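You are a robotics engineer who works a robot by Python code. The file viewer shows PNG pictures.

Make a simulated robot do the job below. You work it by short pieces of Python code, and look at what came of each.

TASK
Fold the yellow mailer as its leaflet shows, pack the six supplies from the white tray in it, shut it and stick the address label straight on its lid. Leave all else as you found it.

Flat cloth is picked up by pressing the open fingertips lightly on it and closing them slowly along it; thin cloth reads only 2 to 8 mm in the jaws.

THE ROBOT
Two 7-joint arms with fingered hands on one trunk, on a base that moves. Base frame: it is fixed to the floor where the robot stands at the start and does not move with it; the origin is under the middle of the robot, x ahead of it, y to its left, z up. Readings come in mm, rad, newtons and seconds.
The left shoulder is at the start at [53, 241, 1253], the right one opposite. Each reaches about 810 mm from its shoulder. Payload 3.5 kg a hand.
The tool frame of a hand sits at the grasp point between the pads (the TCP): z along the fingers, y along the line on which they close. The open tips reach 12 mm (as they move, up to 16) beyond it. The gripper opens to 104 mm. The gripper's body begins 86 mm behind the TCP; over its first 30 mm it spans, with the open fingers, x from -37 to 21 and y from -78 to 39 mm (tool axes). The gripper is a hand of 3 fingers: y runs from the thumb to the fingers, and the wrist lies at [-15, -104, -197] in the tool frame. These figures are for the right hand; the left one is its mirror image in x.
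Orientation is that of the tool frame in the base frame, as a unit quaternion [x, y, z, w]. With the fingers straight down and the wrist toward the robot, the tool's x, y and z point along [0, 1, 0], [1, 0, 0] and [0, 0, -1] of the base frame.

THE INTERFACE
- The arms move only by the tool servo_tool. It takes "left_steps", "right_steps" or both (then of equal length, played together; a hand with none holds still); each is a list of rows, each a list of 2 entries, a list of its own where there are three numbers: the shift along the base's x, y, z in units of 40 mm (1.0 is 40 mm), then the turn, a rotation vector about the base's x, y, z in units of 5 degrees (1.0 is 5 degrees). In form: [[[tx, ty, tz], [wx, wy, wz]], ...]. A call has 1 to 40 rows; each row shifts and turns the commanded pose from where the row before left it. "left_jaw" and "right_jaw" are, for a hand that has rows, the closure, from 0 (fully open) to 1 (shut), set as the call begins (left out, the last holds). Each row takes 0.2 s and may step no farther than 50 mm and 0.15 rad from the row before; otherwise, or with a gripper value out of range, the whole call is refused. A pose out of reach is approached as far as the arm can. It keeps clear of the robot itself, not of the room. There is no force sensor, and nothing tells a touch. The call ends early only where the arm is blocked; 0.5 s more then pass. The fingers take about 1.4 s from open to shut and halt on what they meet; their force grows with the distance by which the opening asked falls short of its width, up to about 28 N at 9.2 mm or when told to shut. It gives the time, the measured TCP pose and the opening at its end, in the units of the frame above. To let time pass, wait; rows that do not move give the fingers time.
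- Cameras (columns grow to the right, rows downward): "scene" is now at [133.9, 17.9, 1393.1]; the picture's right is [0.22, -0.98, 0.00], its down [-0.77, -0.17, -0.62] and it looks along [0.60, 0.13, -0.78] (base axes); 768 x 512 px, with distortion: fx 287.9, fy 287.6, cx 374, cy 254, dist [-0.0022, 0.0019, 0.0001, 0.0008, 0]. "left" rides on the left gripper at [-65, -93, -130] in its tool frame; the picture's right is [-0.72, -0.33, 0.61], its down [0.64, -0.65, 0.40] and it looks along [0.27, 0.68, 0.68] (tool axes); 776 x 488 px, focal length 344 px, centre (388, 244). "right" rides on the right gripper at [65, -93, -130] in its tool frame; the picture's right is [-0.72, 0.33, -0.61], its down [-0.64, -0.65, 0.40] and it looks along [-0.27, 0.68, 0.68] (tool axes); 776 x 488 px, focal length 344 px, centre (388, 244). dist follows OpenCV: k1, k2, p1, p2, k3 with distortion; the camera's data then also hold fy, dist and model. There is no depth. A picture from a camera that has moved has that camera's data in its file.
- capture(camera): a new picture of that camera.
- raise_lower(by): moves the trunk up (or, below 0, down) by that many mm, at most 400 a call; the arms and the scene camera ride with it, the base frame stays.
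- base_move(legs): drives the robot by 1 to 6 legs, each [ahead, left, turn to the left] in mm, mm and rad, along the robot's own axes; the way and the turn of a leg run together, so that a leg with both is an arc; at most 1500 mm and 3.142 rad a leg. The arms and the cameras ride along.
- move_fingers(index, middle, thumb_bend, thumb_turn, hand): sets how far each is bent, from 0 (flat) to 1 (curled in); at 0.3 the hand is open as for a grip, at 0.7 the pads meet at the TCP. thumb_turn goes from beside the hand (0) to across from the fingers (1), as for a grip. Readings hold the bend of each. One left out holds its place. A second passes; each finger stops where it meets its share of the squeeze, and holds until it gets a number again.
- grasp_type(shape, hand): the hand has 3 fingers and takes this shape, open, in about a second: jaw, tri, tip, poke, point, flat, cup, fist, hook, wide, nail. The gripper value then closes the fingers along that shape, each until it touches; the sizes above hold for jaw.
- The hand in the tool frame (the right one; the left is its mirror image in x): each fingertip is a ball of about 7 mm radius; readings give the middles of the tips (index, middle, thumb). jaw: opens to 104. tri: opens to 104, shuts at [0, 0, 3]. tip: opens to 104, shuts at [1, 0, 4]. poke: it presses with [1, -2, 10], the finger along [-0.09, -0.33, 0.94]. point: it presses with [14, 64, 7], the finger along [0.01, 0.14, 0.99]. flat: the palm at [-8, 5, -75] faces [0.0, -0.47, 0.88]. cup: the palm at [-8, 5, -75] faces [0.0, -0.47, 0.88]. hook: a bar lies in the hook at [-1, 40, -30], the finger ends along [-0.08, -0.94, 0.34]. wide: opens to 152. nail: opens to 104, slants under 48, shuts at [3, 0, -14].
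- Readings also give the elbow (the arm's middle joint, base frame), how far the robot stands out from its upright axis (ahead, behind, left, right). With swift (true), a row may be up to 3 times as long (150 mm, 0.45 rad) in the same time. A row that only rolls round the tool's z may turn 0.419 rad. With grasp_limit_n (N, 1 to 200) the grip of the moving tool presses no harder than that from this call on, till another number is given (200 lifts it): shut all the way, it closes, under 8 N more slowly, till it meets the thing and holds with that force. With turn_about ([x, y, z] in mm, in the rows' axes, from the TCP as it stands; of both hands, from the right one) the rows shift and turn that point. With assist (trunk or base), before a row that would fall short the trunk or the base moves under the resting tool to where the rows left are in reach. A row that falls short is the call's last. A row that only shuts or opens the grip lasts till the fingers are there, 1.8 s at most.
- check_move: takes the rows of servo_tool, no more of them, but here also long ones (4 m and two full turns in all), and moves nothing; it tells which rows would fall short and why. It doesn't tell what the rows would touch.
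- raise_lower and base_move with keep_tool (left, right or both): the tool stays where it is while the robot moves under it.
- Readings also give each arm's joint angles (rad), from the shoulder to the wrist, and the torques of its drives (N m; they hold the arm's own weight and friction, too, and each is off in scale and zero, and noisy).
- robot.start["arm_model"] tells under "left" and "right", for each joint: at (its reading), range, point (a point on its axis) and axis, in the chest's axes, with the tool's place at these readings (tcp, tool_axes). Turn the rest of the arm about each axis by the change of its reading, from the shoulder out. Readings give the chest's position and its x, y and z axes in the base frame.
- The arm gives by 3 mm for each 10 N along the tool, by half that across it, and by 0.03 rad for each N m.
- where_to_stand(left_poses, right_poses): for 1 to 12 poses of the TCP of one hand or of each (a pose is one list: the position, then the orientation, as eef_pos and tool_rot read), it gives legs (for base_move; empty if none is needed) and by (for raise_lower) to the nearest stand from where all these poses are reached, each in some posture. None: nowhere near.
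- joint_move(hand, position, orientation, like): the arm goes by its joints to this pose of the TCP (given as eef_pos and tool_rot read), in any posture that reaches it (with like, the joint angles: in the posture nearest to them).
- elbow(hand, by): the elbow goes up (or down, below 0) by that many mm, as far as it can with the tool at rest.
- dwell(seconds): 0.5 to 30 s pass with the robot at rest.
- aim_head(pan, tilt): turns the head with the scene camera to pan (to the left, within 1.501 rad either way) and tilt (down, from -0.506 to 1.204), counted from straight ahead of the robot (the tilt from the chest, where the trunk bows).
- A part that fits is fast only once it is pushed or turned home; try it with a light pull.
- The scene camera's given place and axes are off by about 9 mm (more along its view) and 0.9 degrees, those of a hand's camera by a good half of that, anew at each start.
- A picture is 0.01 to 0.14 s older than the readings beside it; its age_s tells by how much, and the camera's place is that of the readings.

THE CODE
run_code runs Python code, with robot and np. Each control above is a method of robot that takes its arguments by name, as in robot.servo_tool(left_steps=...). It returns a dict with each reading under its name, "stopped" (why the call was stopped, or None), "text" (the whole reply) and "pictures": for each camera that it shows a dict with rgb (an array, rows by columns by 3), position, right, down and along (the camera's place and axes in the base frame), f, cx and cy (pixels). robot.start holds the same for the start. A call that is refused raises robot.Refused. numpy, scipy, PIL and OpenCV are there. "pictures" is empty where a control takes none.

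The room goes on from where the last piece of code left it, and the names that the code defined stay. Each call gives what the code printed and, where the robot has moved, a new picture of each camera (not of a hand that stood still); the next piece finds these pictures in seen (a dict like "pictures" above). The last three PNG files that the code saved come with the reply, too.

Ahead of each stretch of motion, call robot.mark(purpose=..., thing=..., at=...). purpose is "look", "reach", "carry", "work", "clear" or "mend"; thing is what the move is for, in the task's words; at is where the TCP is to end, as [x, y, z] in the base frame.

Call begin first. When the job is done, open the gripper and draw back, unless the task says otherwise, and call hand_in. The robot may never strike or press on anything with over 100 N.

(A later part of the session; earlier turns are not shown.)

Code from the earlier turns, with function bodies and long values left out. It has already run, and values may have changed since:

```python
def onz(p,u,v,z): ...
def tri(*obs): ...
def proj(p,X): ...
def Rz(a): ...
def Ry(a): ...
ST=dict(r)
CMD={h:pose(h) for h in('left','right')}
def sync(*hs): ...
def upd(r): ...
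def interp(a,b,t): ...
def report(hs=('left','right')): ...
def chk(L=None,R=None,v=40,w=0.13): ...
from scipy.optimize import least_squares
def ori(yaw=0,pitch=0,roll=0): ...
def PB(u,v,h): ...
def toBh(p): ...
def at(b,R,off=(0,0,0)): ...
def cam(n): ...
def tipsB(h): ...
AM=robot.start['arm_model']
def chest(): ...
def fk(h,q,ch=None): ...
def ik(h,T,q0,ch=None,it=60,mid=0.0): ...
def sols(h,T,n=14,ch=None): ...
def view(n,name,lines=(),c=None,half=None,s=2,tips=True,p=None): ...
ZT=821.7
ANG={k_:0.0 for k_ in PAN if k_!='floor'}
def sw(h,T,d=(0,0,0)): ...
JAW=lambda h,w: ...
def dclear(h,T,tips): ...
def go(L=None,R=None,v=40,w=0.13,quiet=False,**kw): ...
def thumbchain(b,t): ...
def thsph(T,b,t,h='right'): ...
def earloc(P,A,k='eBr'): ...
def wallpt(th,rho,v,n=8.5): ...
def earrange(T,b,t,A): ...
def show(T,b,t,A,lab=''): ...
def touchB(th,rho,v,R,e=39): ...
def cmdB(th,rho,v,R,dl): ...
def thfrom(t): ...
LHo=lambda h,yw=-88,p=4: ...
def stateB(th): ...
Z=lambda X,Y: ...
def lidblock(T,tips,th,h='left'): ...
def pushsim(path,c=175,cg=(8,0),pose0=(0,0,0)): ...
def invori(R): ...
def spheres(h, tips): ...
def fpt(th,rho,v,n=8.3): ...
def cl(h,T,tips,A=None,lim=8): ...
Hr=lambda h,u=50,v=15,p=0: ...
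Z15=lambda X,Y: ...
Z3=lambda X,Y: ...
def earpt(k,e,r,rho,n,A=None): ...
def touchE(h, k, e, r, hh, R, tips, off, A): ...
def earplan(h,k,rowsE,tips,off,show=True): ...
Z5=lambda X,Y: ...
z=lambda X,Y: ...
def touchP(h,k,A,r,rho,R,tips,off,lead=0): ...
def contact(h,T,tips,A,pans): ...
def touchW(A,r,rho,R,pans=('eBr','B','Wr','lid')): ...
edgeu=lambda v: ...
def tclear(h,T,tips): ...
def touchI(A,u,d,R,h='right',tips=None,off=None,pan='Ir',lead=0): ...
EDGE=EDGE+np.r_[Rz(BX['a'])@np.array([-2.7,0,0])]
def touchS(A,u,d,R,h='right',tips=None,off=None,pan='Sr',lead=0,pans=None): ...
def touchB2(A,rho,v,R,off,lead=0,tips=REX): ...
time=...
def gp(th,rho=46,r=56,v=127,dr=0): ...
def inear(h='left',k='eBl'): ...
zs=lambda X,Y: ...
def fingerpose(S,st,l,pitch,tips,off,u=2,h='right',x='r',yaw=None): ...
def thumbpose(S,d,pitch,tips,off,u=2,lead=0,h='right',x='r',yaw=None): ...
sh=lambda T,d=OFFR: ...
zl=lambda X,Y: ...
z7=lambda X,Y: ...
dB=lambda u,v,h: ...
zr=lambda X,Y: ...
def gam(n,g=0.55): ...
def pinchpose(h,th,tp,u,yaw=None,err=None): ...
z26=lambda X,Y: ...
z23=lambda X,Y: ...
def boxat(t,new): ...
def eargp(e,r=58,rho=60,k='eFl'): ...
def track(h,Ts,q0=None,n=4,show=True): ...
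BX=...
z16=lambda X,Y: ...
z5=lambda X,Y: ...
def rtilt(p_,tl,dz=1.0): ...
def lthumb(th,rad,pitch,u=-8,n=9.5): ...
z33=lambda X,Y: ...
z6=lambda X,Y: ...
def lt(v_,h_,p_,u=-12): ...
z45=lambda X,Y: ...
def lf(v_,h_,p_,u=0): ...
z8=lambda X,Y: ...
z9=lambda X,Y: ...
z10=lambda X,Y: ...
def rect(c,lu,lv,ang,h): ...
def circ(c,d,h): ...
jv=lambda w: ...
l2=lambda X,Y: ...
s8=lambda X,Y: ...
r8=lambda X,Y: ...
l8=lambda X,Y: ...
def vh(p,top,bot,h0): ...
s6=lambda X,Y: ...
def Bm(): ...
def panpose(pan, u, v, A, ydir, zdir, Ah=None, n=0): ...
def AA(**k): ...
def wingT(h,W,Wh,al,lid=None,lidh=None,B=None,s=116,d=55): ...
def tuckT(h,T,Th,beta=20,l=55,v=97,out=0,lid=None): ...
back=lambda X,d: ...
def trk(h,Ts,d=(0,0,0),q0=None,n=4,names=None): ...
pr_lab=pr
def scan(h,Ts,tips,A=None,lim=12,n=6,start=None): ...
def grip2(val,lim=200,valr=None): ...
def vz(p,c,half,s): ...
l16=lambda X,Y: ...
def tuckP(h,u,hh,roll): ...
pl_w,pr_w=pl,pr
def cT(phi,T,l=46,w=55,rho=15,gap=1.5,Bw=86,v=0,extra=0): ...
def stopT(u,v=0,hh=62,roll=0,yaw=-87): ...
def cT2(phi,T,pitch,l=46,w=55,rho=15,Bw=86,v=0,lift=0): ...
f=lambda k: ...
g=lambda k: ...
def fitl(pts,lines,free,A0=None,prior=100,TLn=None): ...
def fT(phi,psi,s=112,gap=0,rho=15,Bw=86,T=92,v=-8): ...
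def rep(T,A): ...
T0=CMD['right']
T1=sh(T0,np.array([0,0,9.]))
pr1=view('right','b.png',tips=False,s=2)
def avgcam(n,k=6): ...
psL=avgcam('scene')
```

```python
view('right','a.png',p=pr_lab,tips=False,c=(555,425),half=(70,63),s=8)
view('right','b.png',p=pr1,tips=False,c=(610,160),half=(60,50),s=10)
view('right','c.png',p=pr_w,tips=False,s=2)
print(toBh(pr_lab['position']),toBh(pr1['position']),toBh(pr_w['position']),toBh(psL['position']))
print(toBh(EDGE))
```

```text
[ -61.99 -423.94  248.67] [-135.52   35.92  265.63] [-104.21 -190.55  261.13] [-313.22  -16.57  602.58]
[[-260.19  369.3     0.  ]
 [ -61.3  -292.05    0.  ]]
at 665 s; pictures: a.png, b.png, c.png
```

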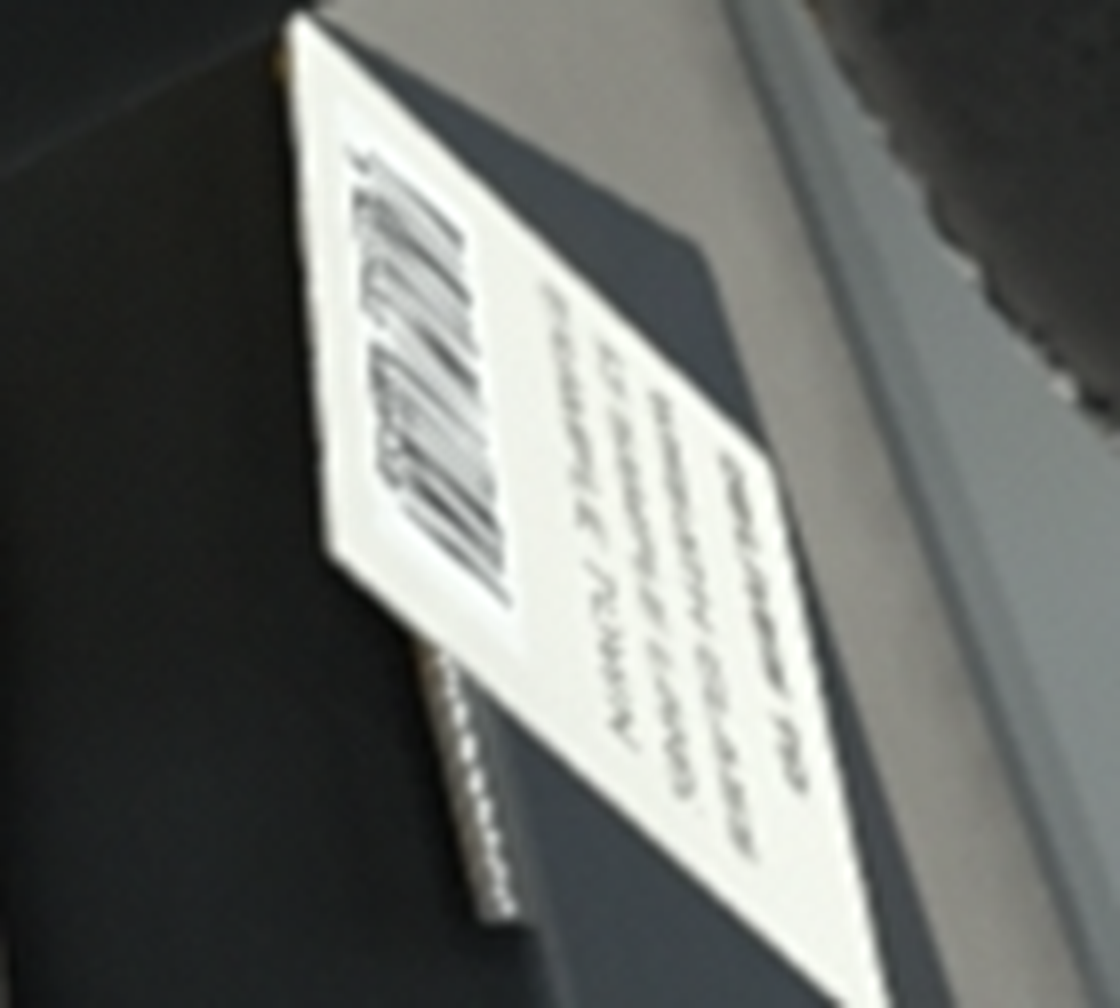

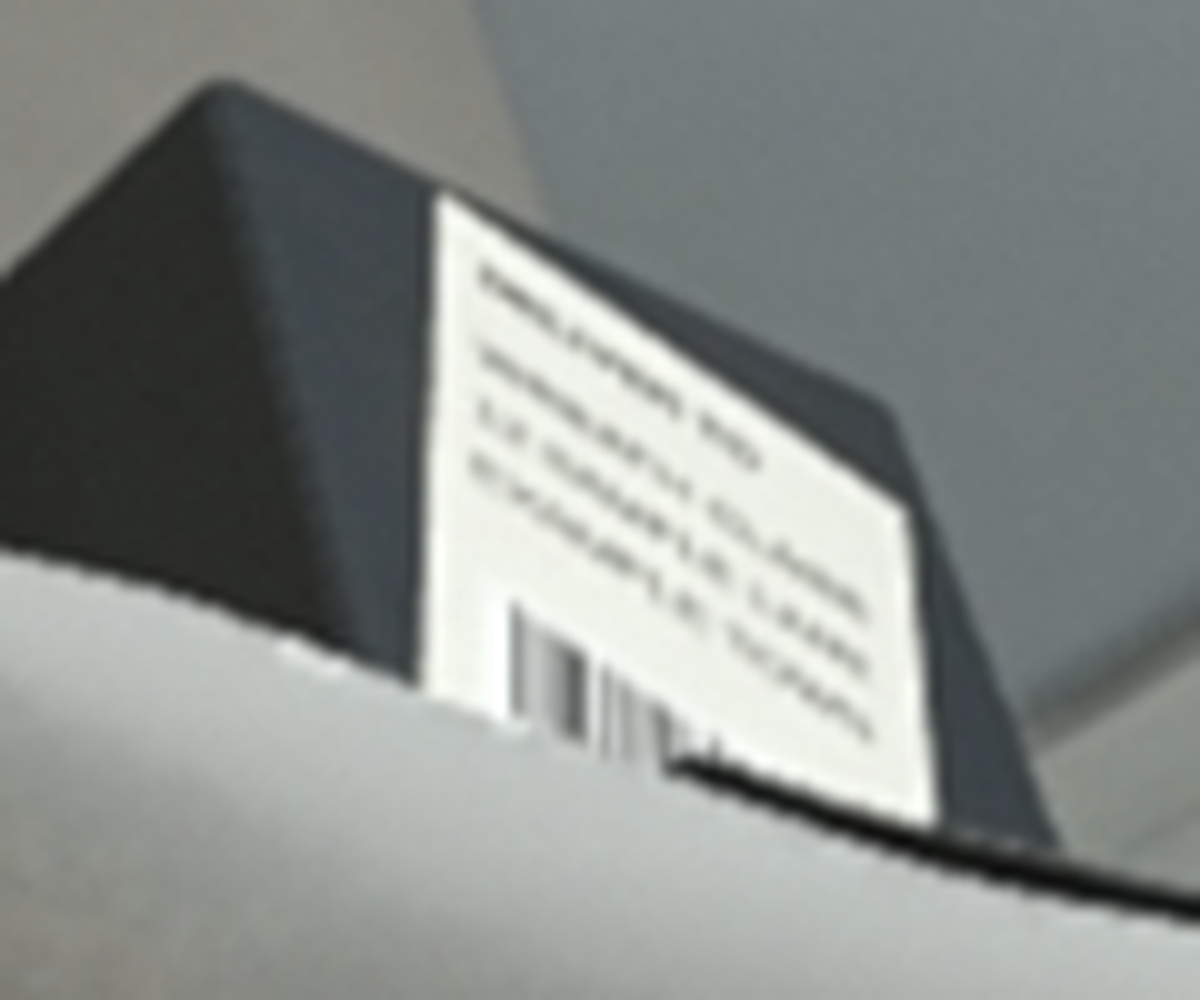

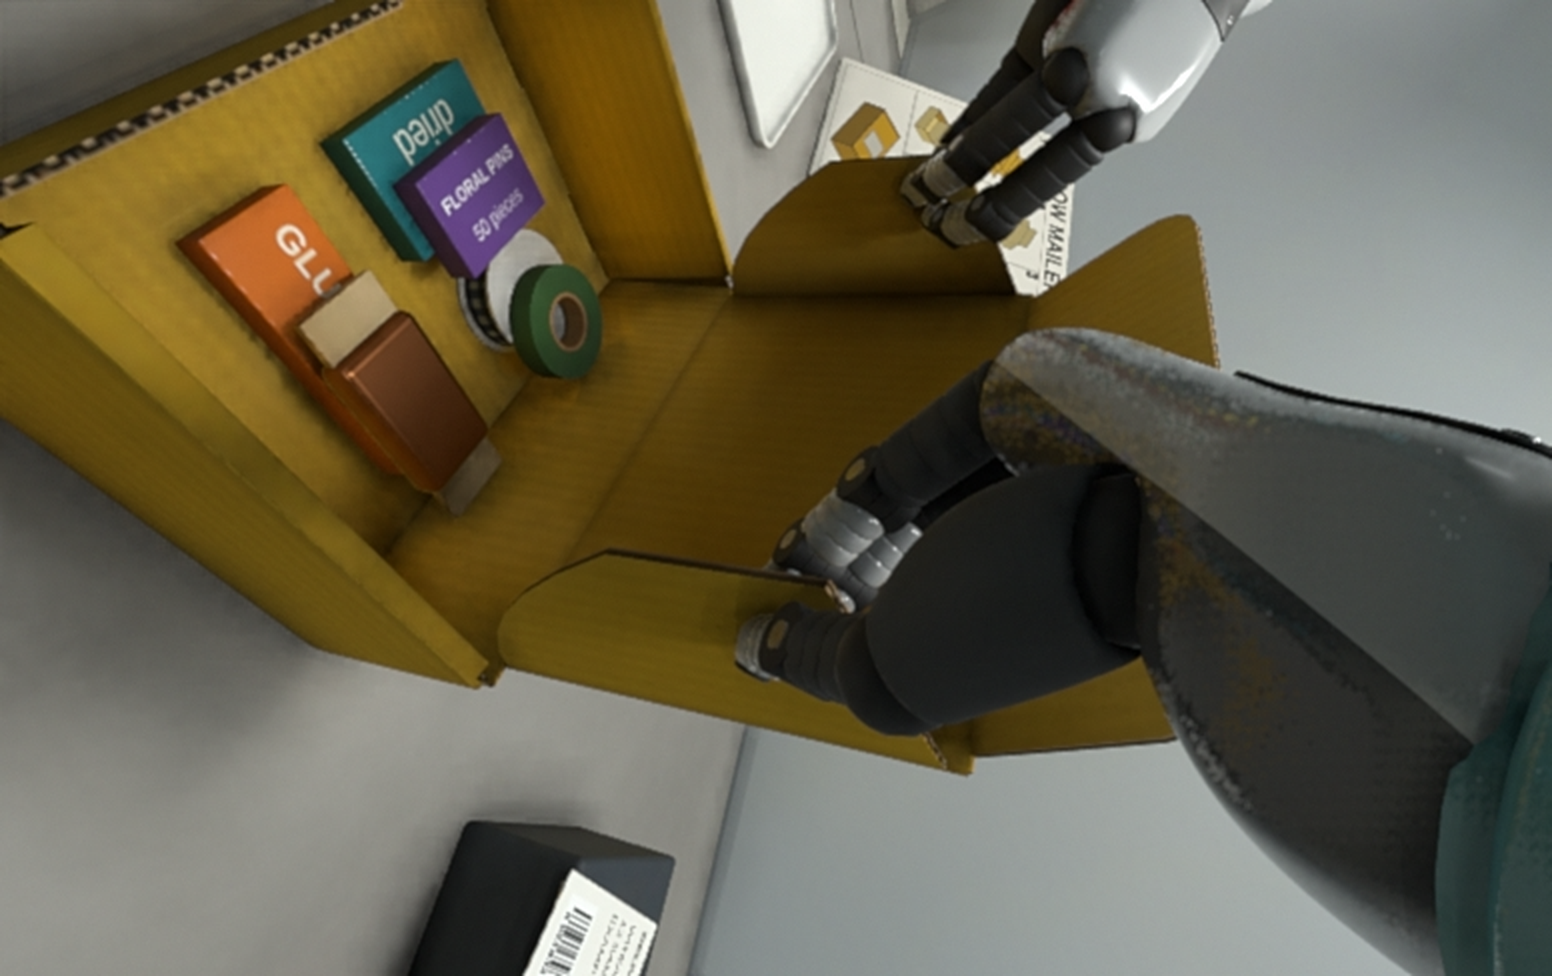

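```python
zs=vz(psL,(455,200),(45,35),14); zl=vz(pr_lab,(555,425),(70,63),8); z1=vz(pr1,(610,160),(60,50),10); zw=lambda X,Y:(X/2-0.5,Y/2-0.5)
obs={'FL':[(psL,*zs(443,234)),(pr_lab,*zl(770,455)),(pr1,*z1(438,187)),(pr_w,*zw(657,924))],
'FR':[(psL,*zs(843,257)),(pr1,*z1(908,510))],
'NL':[(psL,*zs(483,660)),(pr_lab,*zl(290,3)),(pr_w,*zw(573,869))],
'NR':[(psL,*zs(922,680)),(pr_lab,*zl(328,553))]}
LC={}
for k,o in obs.items():
    X,e=tri(*o); LC[k]=toBh(X); print(k,toBh(X).round(1),e)
def labc(z):
    c=z[:2];a=np.radians(z[2]);Lu,Lv,h=z[3:6];eu=np.array([np.cos(a),np.sin(a)]);ev=np.array([-np.sin(a),np.cos(a)])
    return {k:np.r_[c+eu*su*Lu/2+ev*sv*Lv/2,h] for k,(su,sv) in dict(FL=(1,1),FR=(1,-1),NL=(-1,1),NR=(-1,-1)).items()}
def f(z):
    C=labc(z); return np.concatenate([proj(p,PB(*C[k]))-[u,v] for k,o in obs.items() for p,u,v in o])
s=least_squares(f,[240,-200,0,115,77,73]); print(s.x.round(1),s.fun.round(1)); LZ=s.x
for nm,px in dict(dNL=(445,630),dNR=(1045,545),dFL=(285,248),dFR=(828,175),barR=(1030,580),barL=(905,592)).items(): print(nm,toBh(onz(psL,*zs(*px),ZT+LZ[5]-1)).round())
for nm,px in dict(bar_end=(482,922),bar_in=(415,640),d_in=(465,680),d2=(560,1000)).items(): print(nm,toBh(onz(pr_lab,*zl(*px),ZT+LZ[5]-1)).round())
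print(np.array(AM['right']['range']).round(2).tolist())
```

```text
FL [ 330.9 -155.8   74.5] [1.3, 1.0, 1.0, 0.7]
FR [ 335.2 -235.8   71.7] [0.3, 0.3]
NL [ 215.7 -156.5   74.5] [0.3, 0.7, 0.9]
NR [ 214.7 -234.3   75. ] [1.0, 1.0]
[ 272.8 -194.8    0.1  114.5   77.1   74.3] [-0.   0.7  0.2  0.6  0.7 -0.1 -0.5 -0.6 -0.5  0.5  0.5 -0.4 -0.1  0.   0.3 -0.3 -1.1 -0.8 -0.7  0.3  1.   0.2]
dNL [ 224. -150.   73.]
dNR [ 255. -263.   73.]
dFL [ 328. -125.   73.]
dFR [ 359. -235.   73.]
barR [ 245. -259.   73.]
barL [ 240. -235.   73.]
bar_end [ 240. -261.   73.]
bar_in [ 232. -234.   73.]
d_in [ 242. -234.   73.]
d2 [ 254. -262.   73.]
[[-1.15, 2.97], [-0.4, 2.57], [-2.57, 2.57], [0.03, 2.51], [-2.86, 2.86], [-2.01, 2.01], [-3.0, 3.0]]
(h, T, n=14, ch=None)
at 665 s; pictures: none, as the robot has not moved
```

```python
def oriA(yaw=0,down=0,roll=0):
    R0=np.array([[0,-1,0],[0,0,-1],[1,0,0]],float).T  # columns x,y,z
    return Rz(BX['a']+yaw)@Ry(down)@R0@Rz(roll)
print(np.linalg.det(oriA()), (Rz(-BX['a'])@oriA(0,15)).round(2))
Tp=at((219,-217,74.3),oriA(12,0))
print(sw('right',Tp))
for q,m,e in sols('right',Tp,n=30): print(q.round(2),round(m,2),e.round())
Tq=at((-48,-41,116),oriA(12,16))
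print(sw('right',Tq))
for q,m,e in sols('right',Tq,n=30): print(q.round(2),round(m,2),e.round())
print(toBh(onz(psL,563,318,ZT)),toBh(onz(psL,453,145,ZT)))
```

```text
1.0 [[-0.   -0.26  0.97]
 [-1.    0.   -0.  ]
 [ 0.   -0.97 -0.26]]
(488, array([  23., -243.,  178.]))
[ 0.97  0.67 -1.51  1.36  0.04 -0.58 -1.72] 1.05 [-156. -412.  312.]
[ 0.42 -0.27  0.41  1.36  0.15 -0.79  2.47] 0.14 [-250. -186.  201.]
[ 1.52 -0.39  2.51  1.36 -0.15 -0.79  0.76] 0.01 [ -98. -141.  410.]
(326, array([-208.,  -60.,  270.]))
[ 1.05  0.36 -1.81  2.15  0.23 -1.65 -1.41] 0.36 [-125. -325.  300.]
[ 0.63  0.38 -1.41  2.15 -0.01 -1.69 -1.82] 0.32 [-203. -336.  225.]
[-0.18 -0.14 -0.65  2.15  2.63  1.41  0.33] 0.23 [-426. -209.  176.]
[ 1.34  0.25 -2.09  2.15 -2.76  1.55  2.04] 0.11 [ -85. -292.  367.]
[ 0.17  0.2  -0.97  2.16  2.85  1.61  0.81] 0.01 [-320. -297.  171.]
[ -20.41 -418.55    0.  ] [ 624.9  -230.03    0.  ]
at 665 s; pictures: none, as the robot has not moved
```

```python
# placing geometry: far edge on lid at u=63.5, label tilted by t
def placeT(t,yaw=12,dv=-22.5,ins=4.0,uf=63.5,v0=-19,hl=85.0,lift=0):
    Rl=Rz(BX['a'])@Ry(t); o=PB(uf,v0,hl+lift)
    return (o+Rl@np.array([-114.5+ins,dv,0]), Rl@Rz(-BX['a'])@oriA(yaw,0))
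for t in (10,13,16,19,22):
    T=placeT(t); print(t,toBh(T[0]).round(),[cl('right',T,JAW('right',w),lim=15) for w in (0,12)])
for w in (0,26): print(dclear('right',Tp,JAW('right',w)),tclear('right',Tp,JAW('right',w)),toBh(Tp[0]+JAW('right',w)@Tp[1].T).round(1).tolist())
Lp=[at((113,0,69),ori(-87,0,5)),at((119,18,115),ori(-84,0,3)),at((85,70,150),ori(-78,0,0)),at((55,95,150),ori(-75,0,0))]
q=trk('left',Lp+[at((59,-19,115),ori(-80,0,0)),at((59,-19,97),ori(-80,0,0)),at((-35,-19,97),ori(-80,0,0))])
for T in Lp: print(cl('left',T,JAW('left',75),lim=12))
```

```text
10 [-45. -41. 104.] [{'F': ('mid1', -8.7), 'lid': ('mid2', -7.5), 'tuck': ('mid2', -7.4)}, {'F': ('mid1', -9.8), 'lid': ('idx2', -8.6), 'tuck': ('mid2', -7.5)}]
13 [-44. -41. 110.] [{'F': ('mid1', -8.8), 'lid': ('mid2', -4.1), 'tuck': ('mid2', -3.9)}, {'F': ('mid1', -10.2), 'lid': ('mid2', -8.9), 'tuck': ('mid2', -8.7)}]
16 [-43. -41. 115.] [{'F': ('mid1', -2.7), 'lid': ('mid2', 3.0), 'tuck': ('mid2', 3.1)}, {'F': ('mid1', -8.0), 'lid': ('mid2', -2.6), 'tuck': ('mid2', -2.6)}]
19 [-41. -41. 121.] [{'F': ('mid1', 5.0), 'lid': ('mid1', 9.9), 'tuck': ('mid1', 9.9)}, {'F': ('mid1', -0.1), 'lid': ('mid2', 4.5), 'tuck': ('mid2', 4.6)}]
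22 [-39. -41. 126.] [{'F': ('mid1', 12.8)}, {'F': ('mid1', 7.7), 'lid': ('mid2', 11.6), 'tuck': ('mid2', 11.7)}]
('mid2', -8.0) ('mid1', 27.3) [[224.2, -222.0, 67.3], [220.6, -205.4, 67.3], [221.9, -216.4, 82.3]]
('mid2', -8.0) ('mid1', 18.9) [[224.2, -222.0, 54.3], [220.6, -205.4, 54.3], [221.9, -216.4, 95.3]]
   0 [113.   0.  69.] [ 1.2   0.07 -1.41  0.72 -1.38  0.94  1.92] e 0.0 m 0.47 sw (562, array([105., 104., 267.])) elb [-132.  230.  344.]
   1 [119.  18. 115.] [ 1.29  0.16 -1.44  0.86 -1.34  0.98  2.07] e 0.0 m 0.56 sw (551, array([113., 122., 313.])) elb [-125.  259.  369.]
   2 [ 85.  70. 150.] [ 1.37  0.44 -1.52  1.26 -1.34  0.93  2.35] e 0.0 m 0.66 sw (502, array([ 78., 175., 347.])) elb [-143.  341.  392.]
   3 [ 55.  95. 150.] [ 1.36  0.59 -1.54  1.48 -1.42  0.87  2.49] e 0.0 m 0.51 sw (466, array([ 43., 199., 347.])) elb [-165.  381.  395.]
   4 [ 59. -19. 115.] [ 1.26  0.25 -1.49  1.24 -1.54  0.88  2.5 ] e 0.0 m 0.5 sw (506, array([ 56.,  86., 312.])) elb [-134.  286.  359.]
   5 [ 59. -19.  97.] [ 1.2   0.24 -1.44  1.2  -1.58  0.89  2.46] e 0.0 m 0.54 sw (512, array([ 56.,  86., 294.])) elb [-140.  281.  344.]
   6 [-35. -19.  97.] [ 0.69  0.26 -0.91  1.69 -2.17  1.29  2.63] e 0.0 m 0.37 sw (428, array([-38.,  86., 294.])) elb [-226.  286.  237.]
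{'B': ('th2', 9.5), 'lid': ('th2', 9.5)}
{}
{}
{}
at 665 s; pictures: none, as the robot has not moved
```

```python
for nm,px in dict(bNL=(385,880),bNR=(935,795),bFL=(225,505)).items(): print(nm,toBh(onz(psL,*zs(*px),ZT)).round())
Lp=[at((113,0,69),ori(-87,0,5)),at((119,18,115),ori(-84,0,3)),at((85,80,150),ori(-80,0,0)),at((60,110,150),ori(-80,0,0))]
o=chk(L=Lp,v=30)
if 'every row' in o['text']:
    robot.mark(purpose='clear',thing='mailer',at=list(map(float,Lp[-1][0])))
    go(L=Lp,v=30,left_jaw=jv(22))
    time.sleep(1.5)
    pr2=view('right','b.png',tips=False,s=2)
    pl2=view('left','c.png',tips=False,s=2)
```

```text
bNL [ 228. -153.    0.]
bNR [ 259. -264.    0.]
bFL [ 332. -124.    0.]
every row is in reach
left fingertips at the last pose, as now bent (base frame): [[583.0, 248.0, 968.0], [600.0, 244.0, 968.0], [609.0, 335.0, 969.0]]
left [595.6 290.9 972.5] err [-1.7  0.8  0.8] rot err [-0.1 -0.1 -0. ] w 19.9 q [0.906, 0.403, -0.74, 1.41, -1.852, 1.408, 2.299]
at 667 s; pictures: scene, left, b.png, c.png
```

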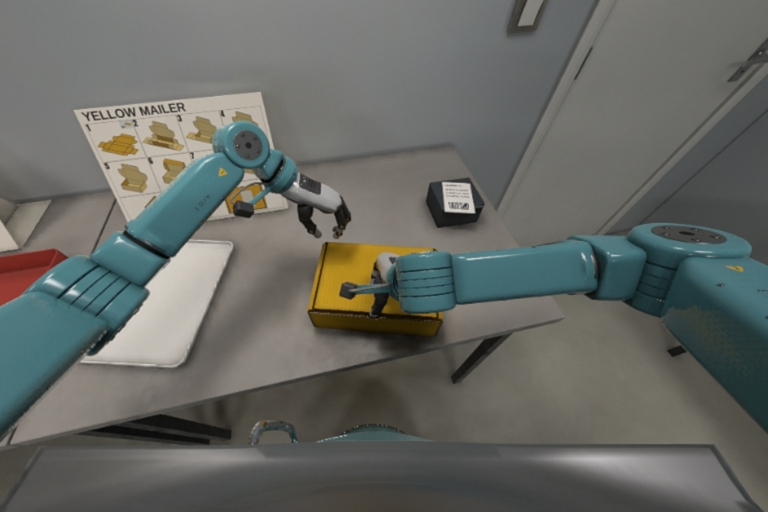

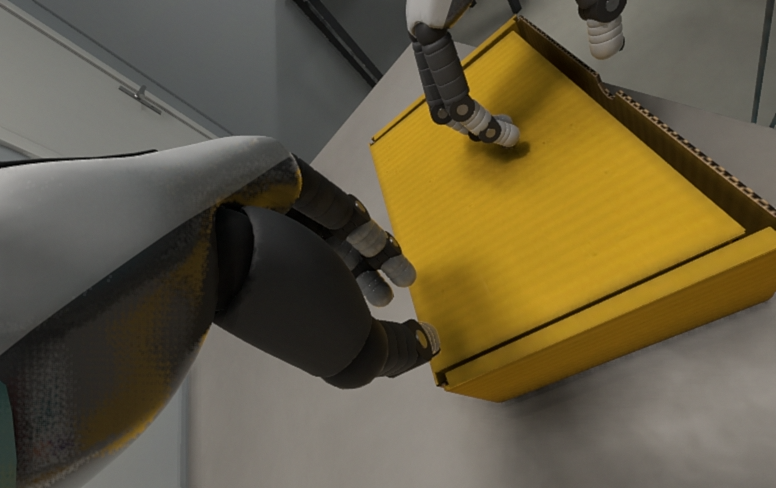

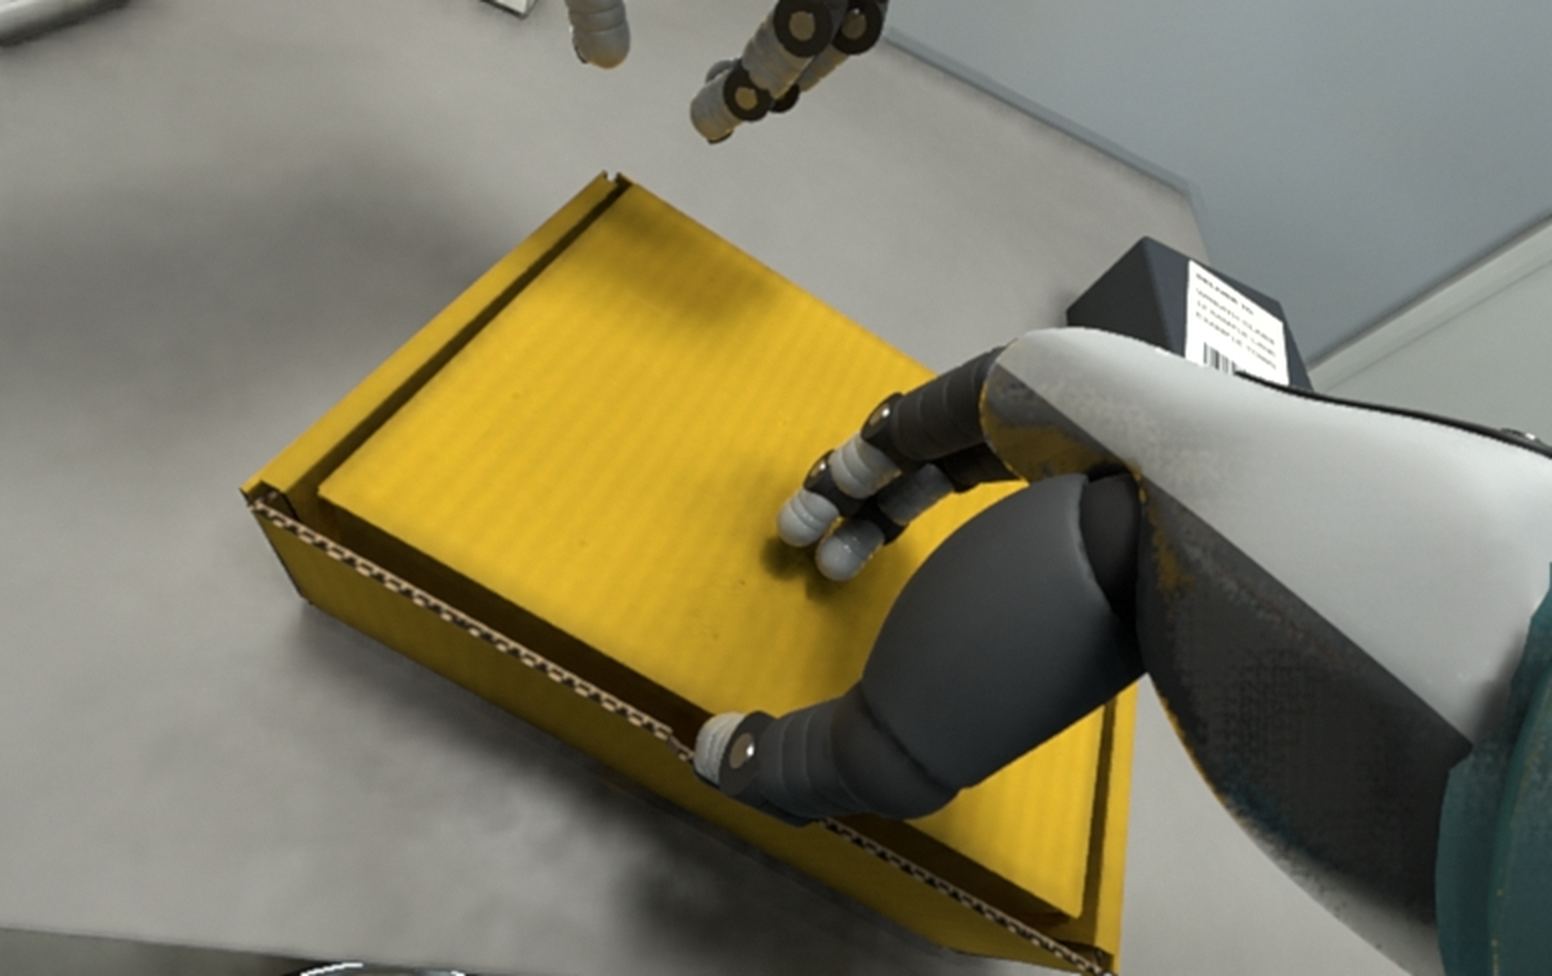

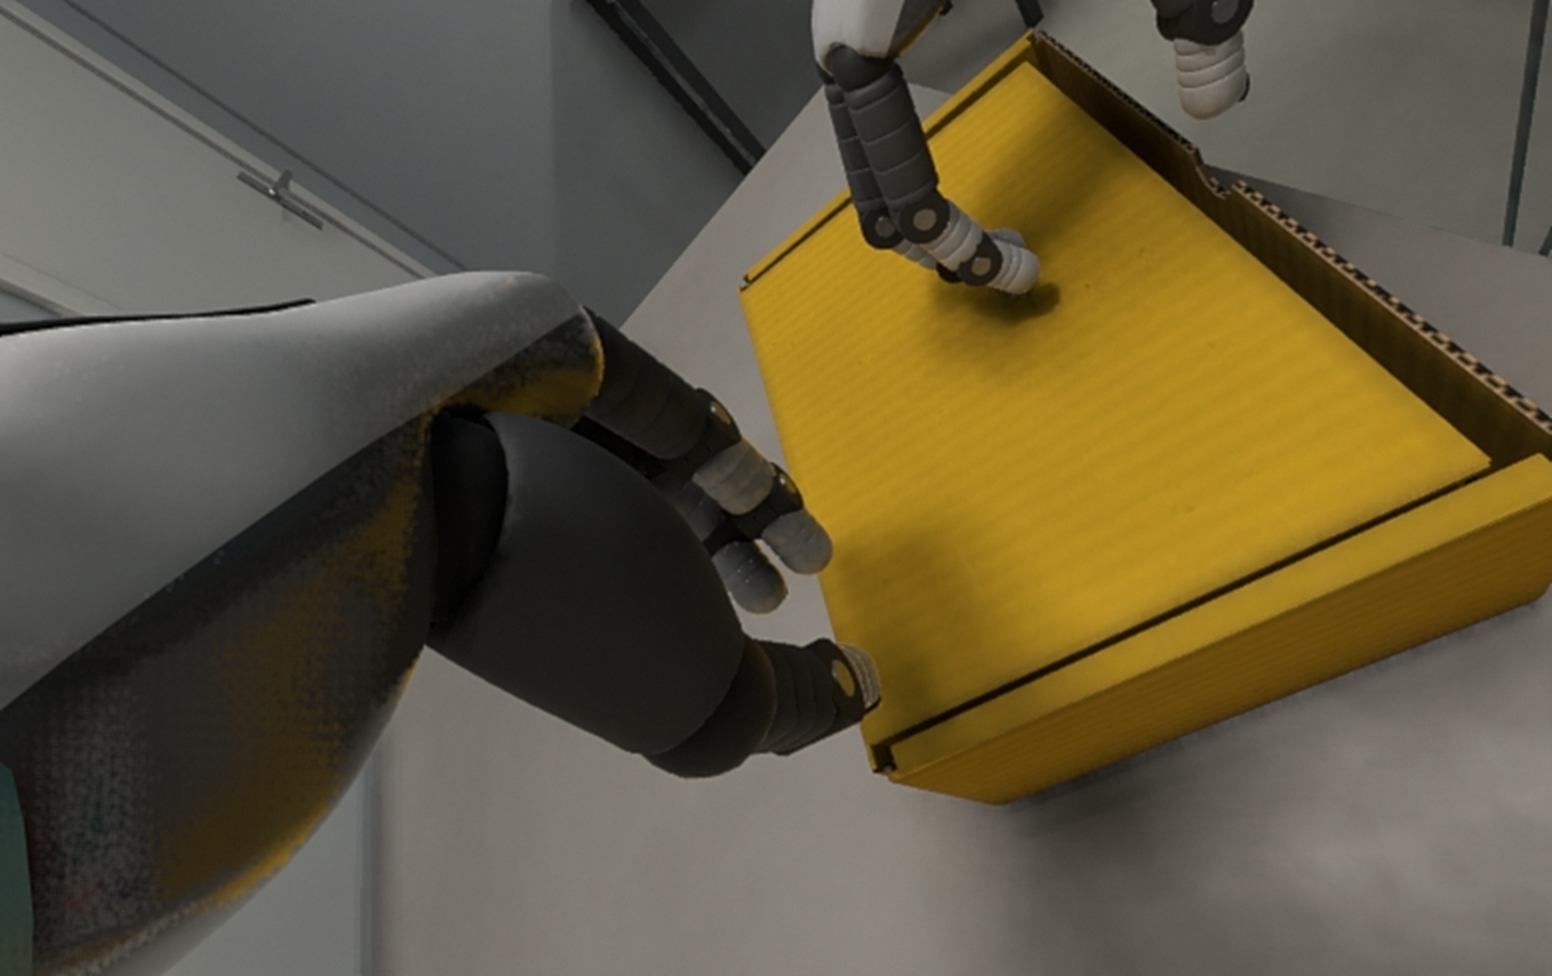

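```python
zw=lambda X,Y:(X/2-0.5,Y/2-0.5)
cs={'NL':[(pr2,*zw(318,490)),(pl2,*zw(1491,461))],'NR':[(pr2,*zw(1079,917)),(pl2,*zw(1028,61))],'FL':[(pr2,*zw(632,183)),(pl2,*zw(873,747))],
'wallNL':[(pr2,*zw(241,490))],'FR':[(pl2,*zw(748,289))]}
for k,o in cs.items():
    if len(o)>1: X,e=tri(*o); print(k,toBh(X).round(1),e)
    else: print(k,toBh(onz(*o[0],ZT+86)).round(1))
view('left','a.png',p=pl2,lines=[rect((6.5,0),165,240,0,85),rect((6.5,-19),114.5,77,0,85)],tips=False,s=2)
view('right','b.png',p=pr2,lines=[rect((6.5,0),165,240,0,85),rect((6.5,-19),114.5,77,0,85)],tips=False,s=2)
```

```text
NL [-76.6 117.6  81.4] [0.7, 0.7]
NR [ -76.7 -121.8   80.3] [0.3, 0.3]
FL [ 86.7 119.2  83.6] [0.5, 0.5]
wallNL [-87.6 128.7  86. ]
FR [  82.4 -116.8   86. ]
at 667 s; pictures: a.png, b.png
```

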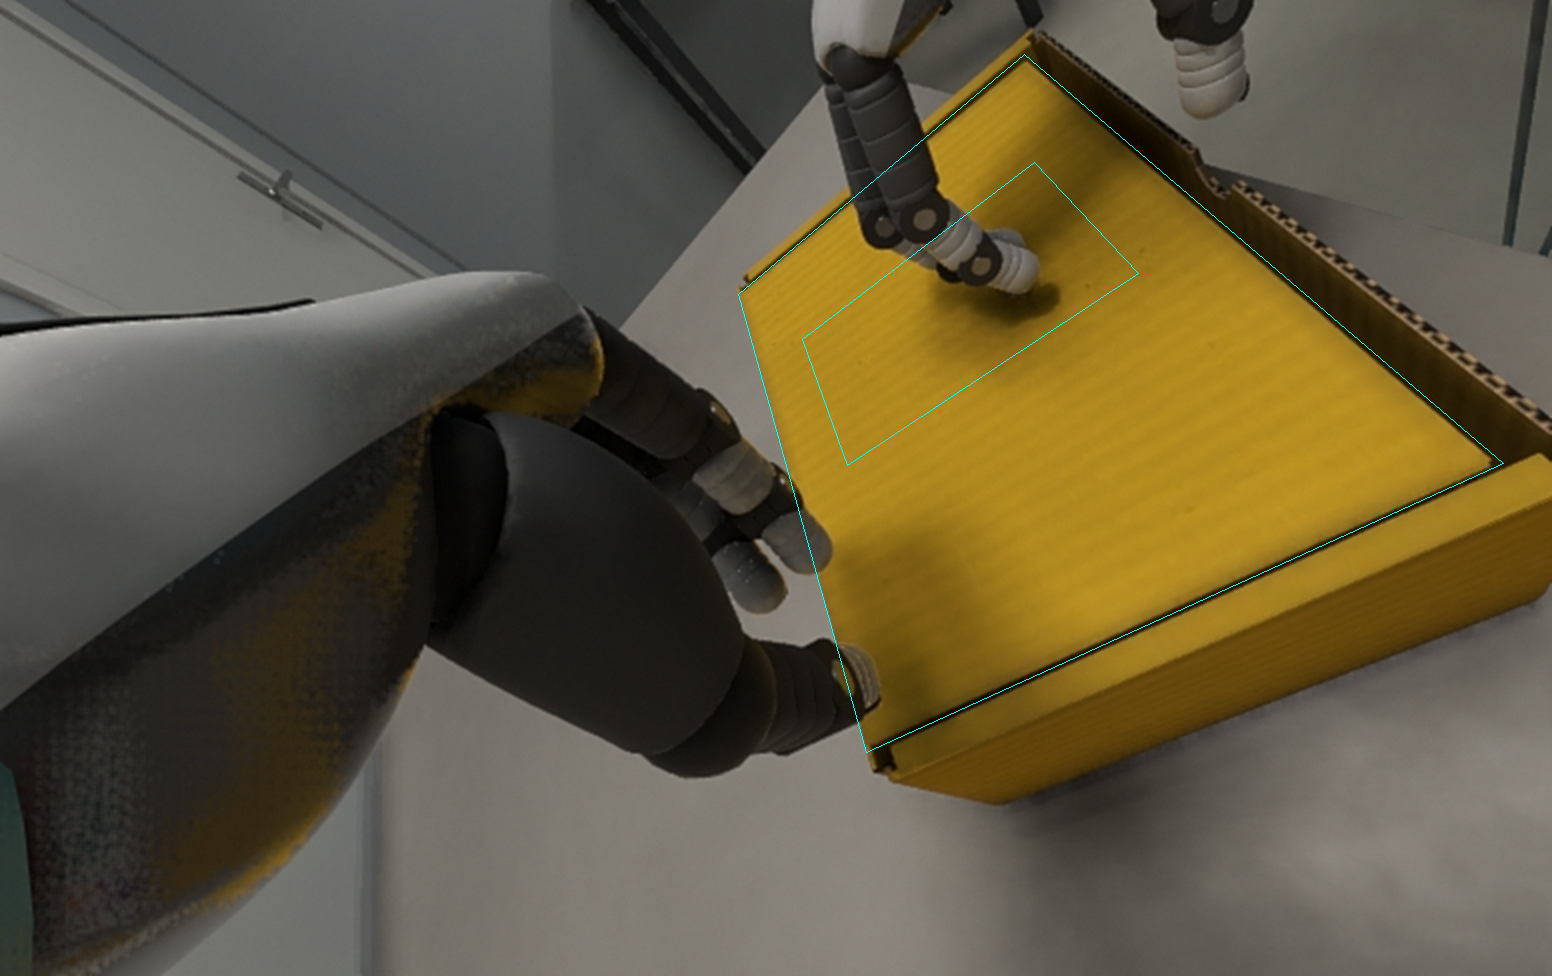

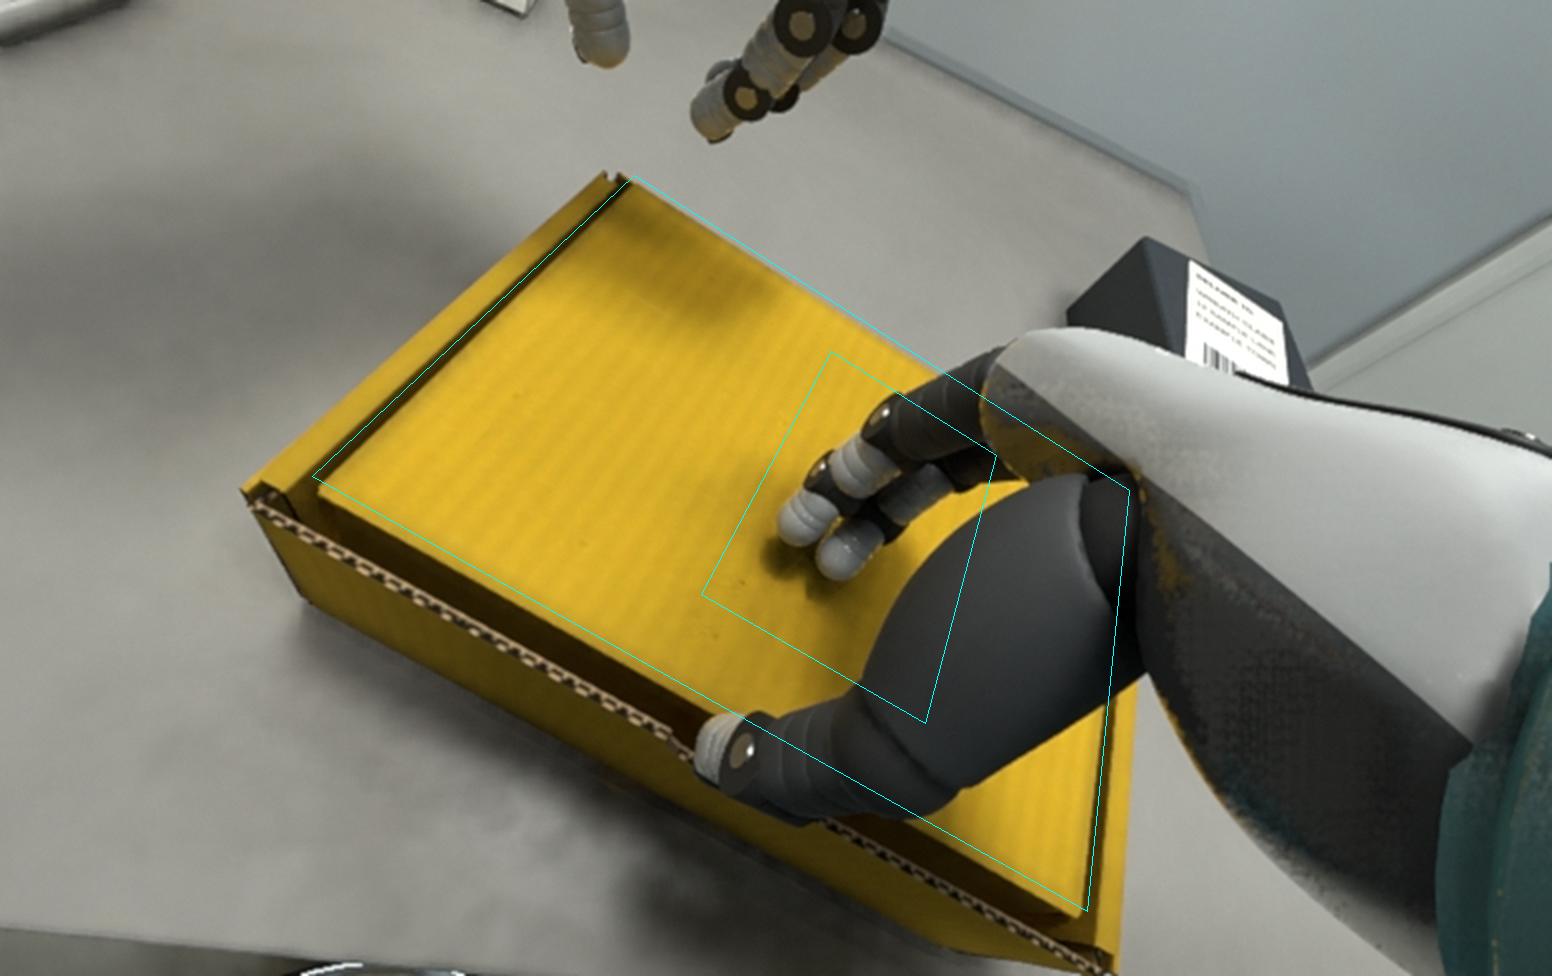

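```python
q0=np.array(ST['right_joint angles']); Tpre=back(at((220,-217,75),oriA(12,0)),42)
q1,e=ik('right',Tpre,np.array([0.9,0.67,-1.45,1.5,0.04,-0.7,-1.72]),chest(),mid=0.3); print(q1.round(2),e)
Rs=[fk('right',q0+(q1-q0)*s,chest())[1] for s in (0.08,0.3,0.55,0.78,0.94)]
Ps=[(-52,-25,150),(-25,-115,175),(30,-195,165),(90,-232,130),(145,-233,90)]
Rp=[(PB(*p),R_) for p,R_ in zip(Ps,Rs)]+[Tpre]
trk('right',Rp)
prev=CMD['right']
for T in Rp:
    for s in (0.5,1):
        X=interp(prev,T,s); print(toBh(X[0]).round(),'cam',toBh(X[0]+X[1]@[65,-93,-130]).round(),cl('right',X,JAW('right',50),lim=20))
    prev=T
o=chk(R=Rp,v=45,w=0.145)
```

```text
[ 0.86  0.77 -1.43  1.55 -0.04 -0.67 -1.72] 3.4422025318966223e-07
   0 [-52. -25. 150.] [ 1.15  0.5  -1.53  2.19  0.52 -1.51  1.58] e 0.0 m 0.32 sw (318, array([-135.,  -84.,  349.])) elb [-114. -363.  338.]
   1 [ -25. -115.  175.] [ 1.21  0.76 -1.52  2.33  0.51 -1.41  0.83] e 0.0 m 0.18 sw (281, array([-130., -152.,  368.])) elb [-137. -432.  370.]
   2 [  30. -195.  165.] [ 0.96  0.94 -1.35  2.29  0.33 -1.22 -0.18] e 0.0 m 0.22 sw (292, array([-115., -208.,  334.])) elb [-191. -477.  348.]
   3 [  90. -232.  130.] [ 0.72  0.95 -1.22  2.06  0.12 -0.98 -1.07] e 0.0 m 0.45 sw (347, array([ -89., -241.,  263.])) elb [-223. -481.  317.]
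   4 [ 145. -233.   90.] [ 0.74  0.85 -1.29  1.74 -0.01 -0.76 -1.59] e 0.0 m 0.77 sw (418, array([ -48., -253.,  200.])) elb [-209. -459.  301.]
   5 [ 179. -226.   75.] [ 0.85  0.77 -1.42  1.55 -0.04 -0.67 -1.73] e 0.0 m 0.97 sw (455, array([ -17., -252.,  179.])) elb [-185. -439.  304.]
[-55. -13. 131.] cam [-138.   17.  279.] {}
[-52. -25. 150.] cam [-145.    4.  293.] {}
[-38. -70. 162.] cam [-155.  -45.  287.] {}
[ -25. -115.  175.] cam [-161. -104.  280.] {}
[   2. -155.  170.] cam [-148. -162.  254.] {}
[  30. -195.  165.] cam [-125. -229.  232.] {}
[  60. -214.  148.] cam [ -91. -270.  209.] {}
[  90. -232.  130.] cam [ -51. -309.  193.] {}
[ 117. -232.  110.] cam [ -14. -319.  181.] {}
[ 145. -233.   90.] cam [  24. -324.  172.] {}
[ 162. -229.   82.] cam [  45. -321.  170.] {}
[ 179. -226.   75.] cam [  65. -316.  168.] {}
every row is in reach
right fingertips at the last pose, as now bent (base frame): [[583.0, -71.0, 861.0], [585.0, -54.0, 861.0], [583.0, -65.0, 930.0]]
at 667 s; pictures: scene
```

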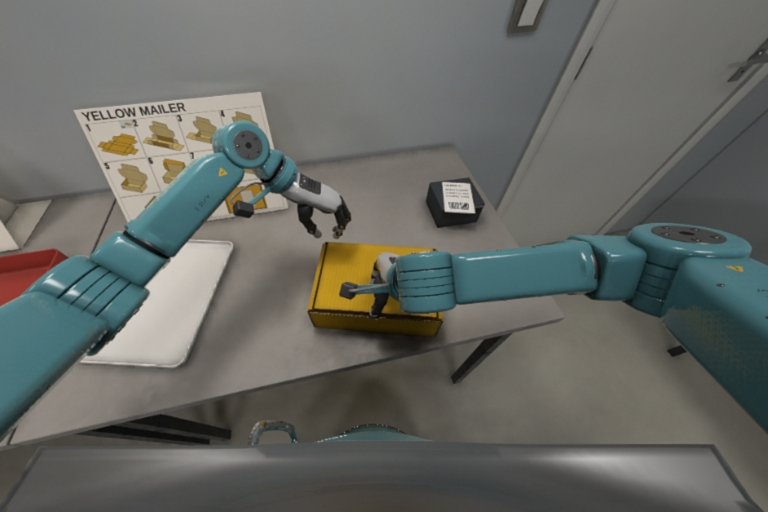

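```python
robot.mark(purpose='reach',thing='address label',at=list(map(float,PB(220,-217,75))))
go(R=Rp,v=45,w=0.145,right_jaw=jv(24))
time.sleep(0.6)
def labl(z):
    C=labc(z); return [PB(*C[k]) for k in ('NL','FL','FR','NR','NL')]
pr3=view('right','a.png',lines=[labl(LZ)],tips=True,s=2)
pl3=view('left','b.png',tips=False,s=2)
print(tipsB('right'))
```

```text
right [580.  -64.3 895.6] err [ 0.6  1.3 -1.1] rot err [ 0.2 -0.4  0.2] w 23.6 q [1.349, 0.679, -2.187, 1.545, -0.164, -0.705, -1.059]
[[ 184.4 -229.    55. ]
 [ 180.8 -212.7   54.3]
 [ 182.2 -223.2   94.1]]
at 673 s; pictures: scene, right, a.png, b.png
```

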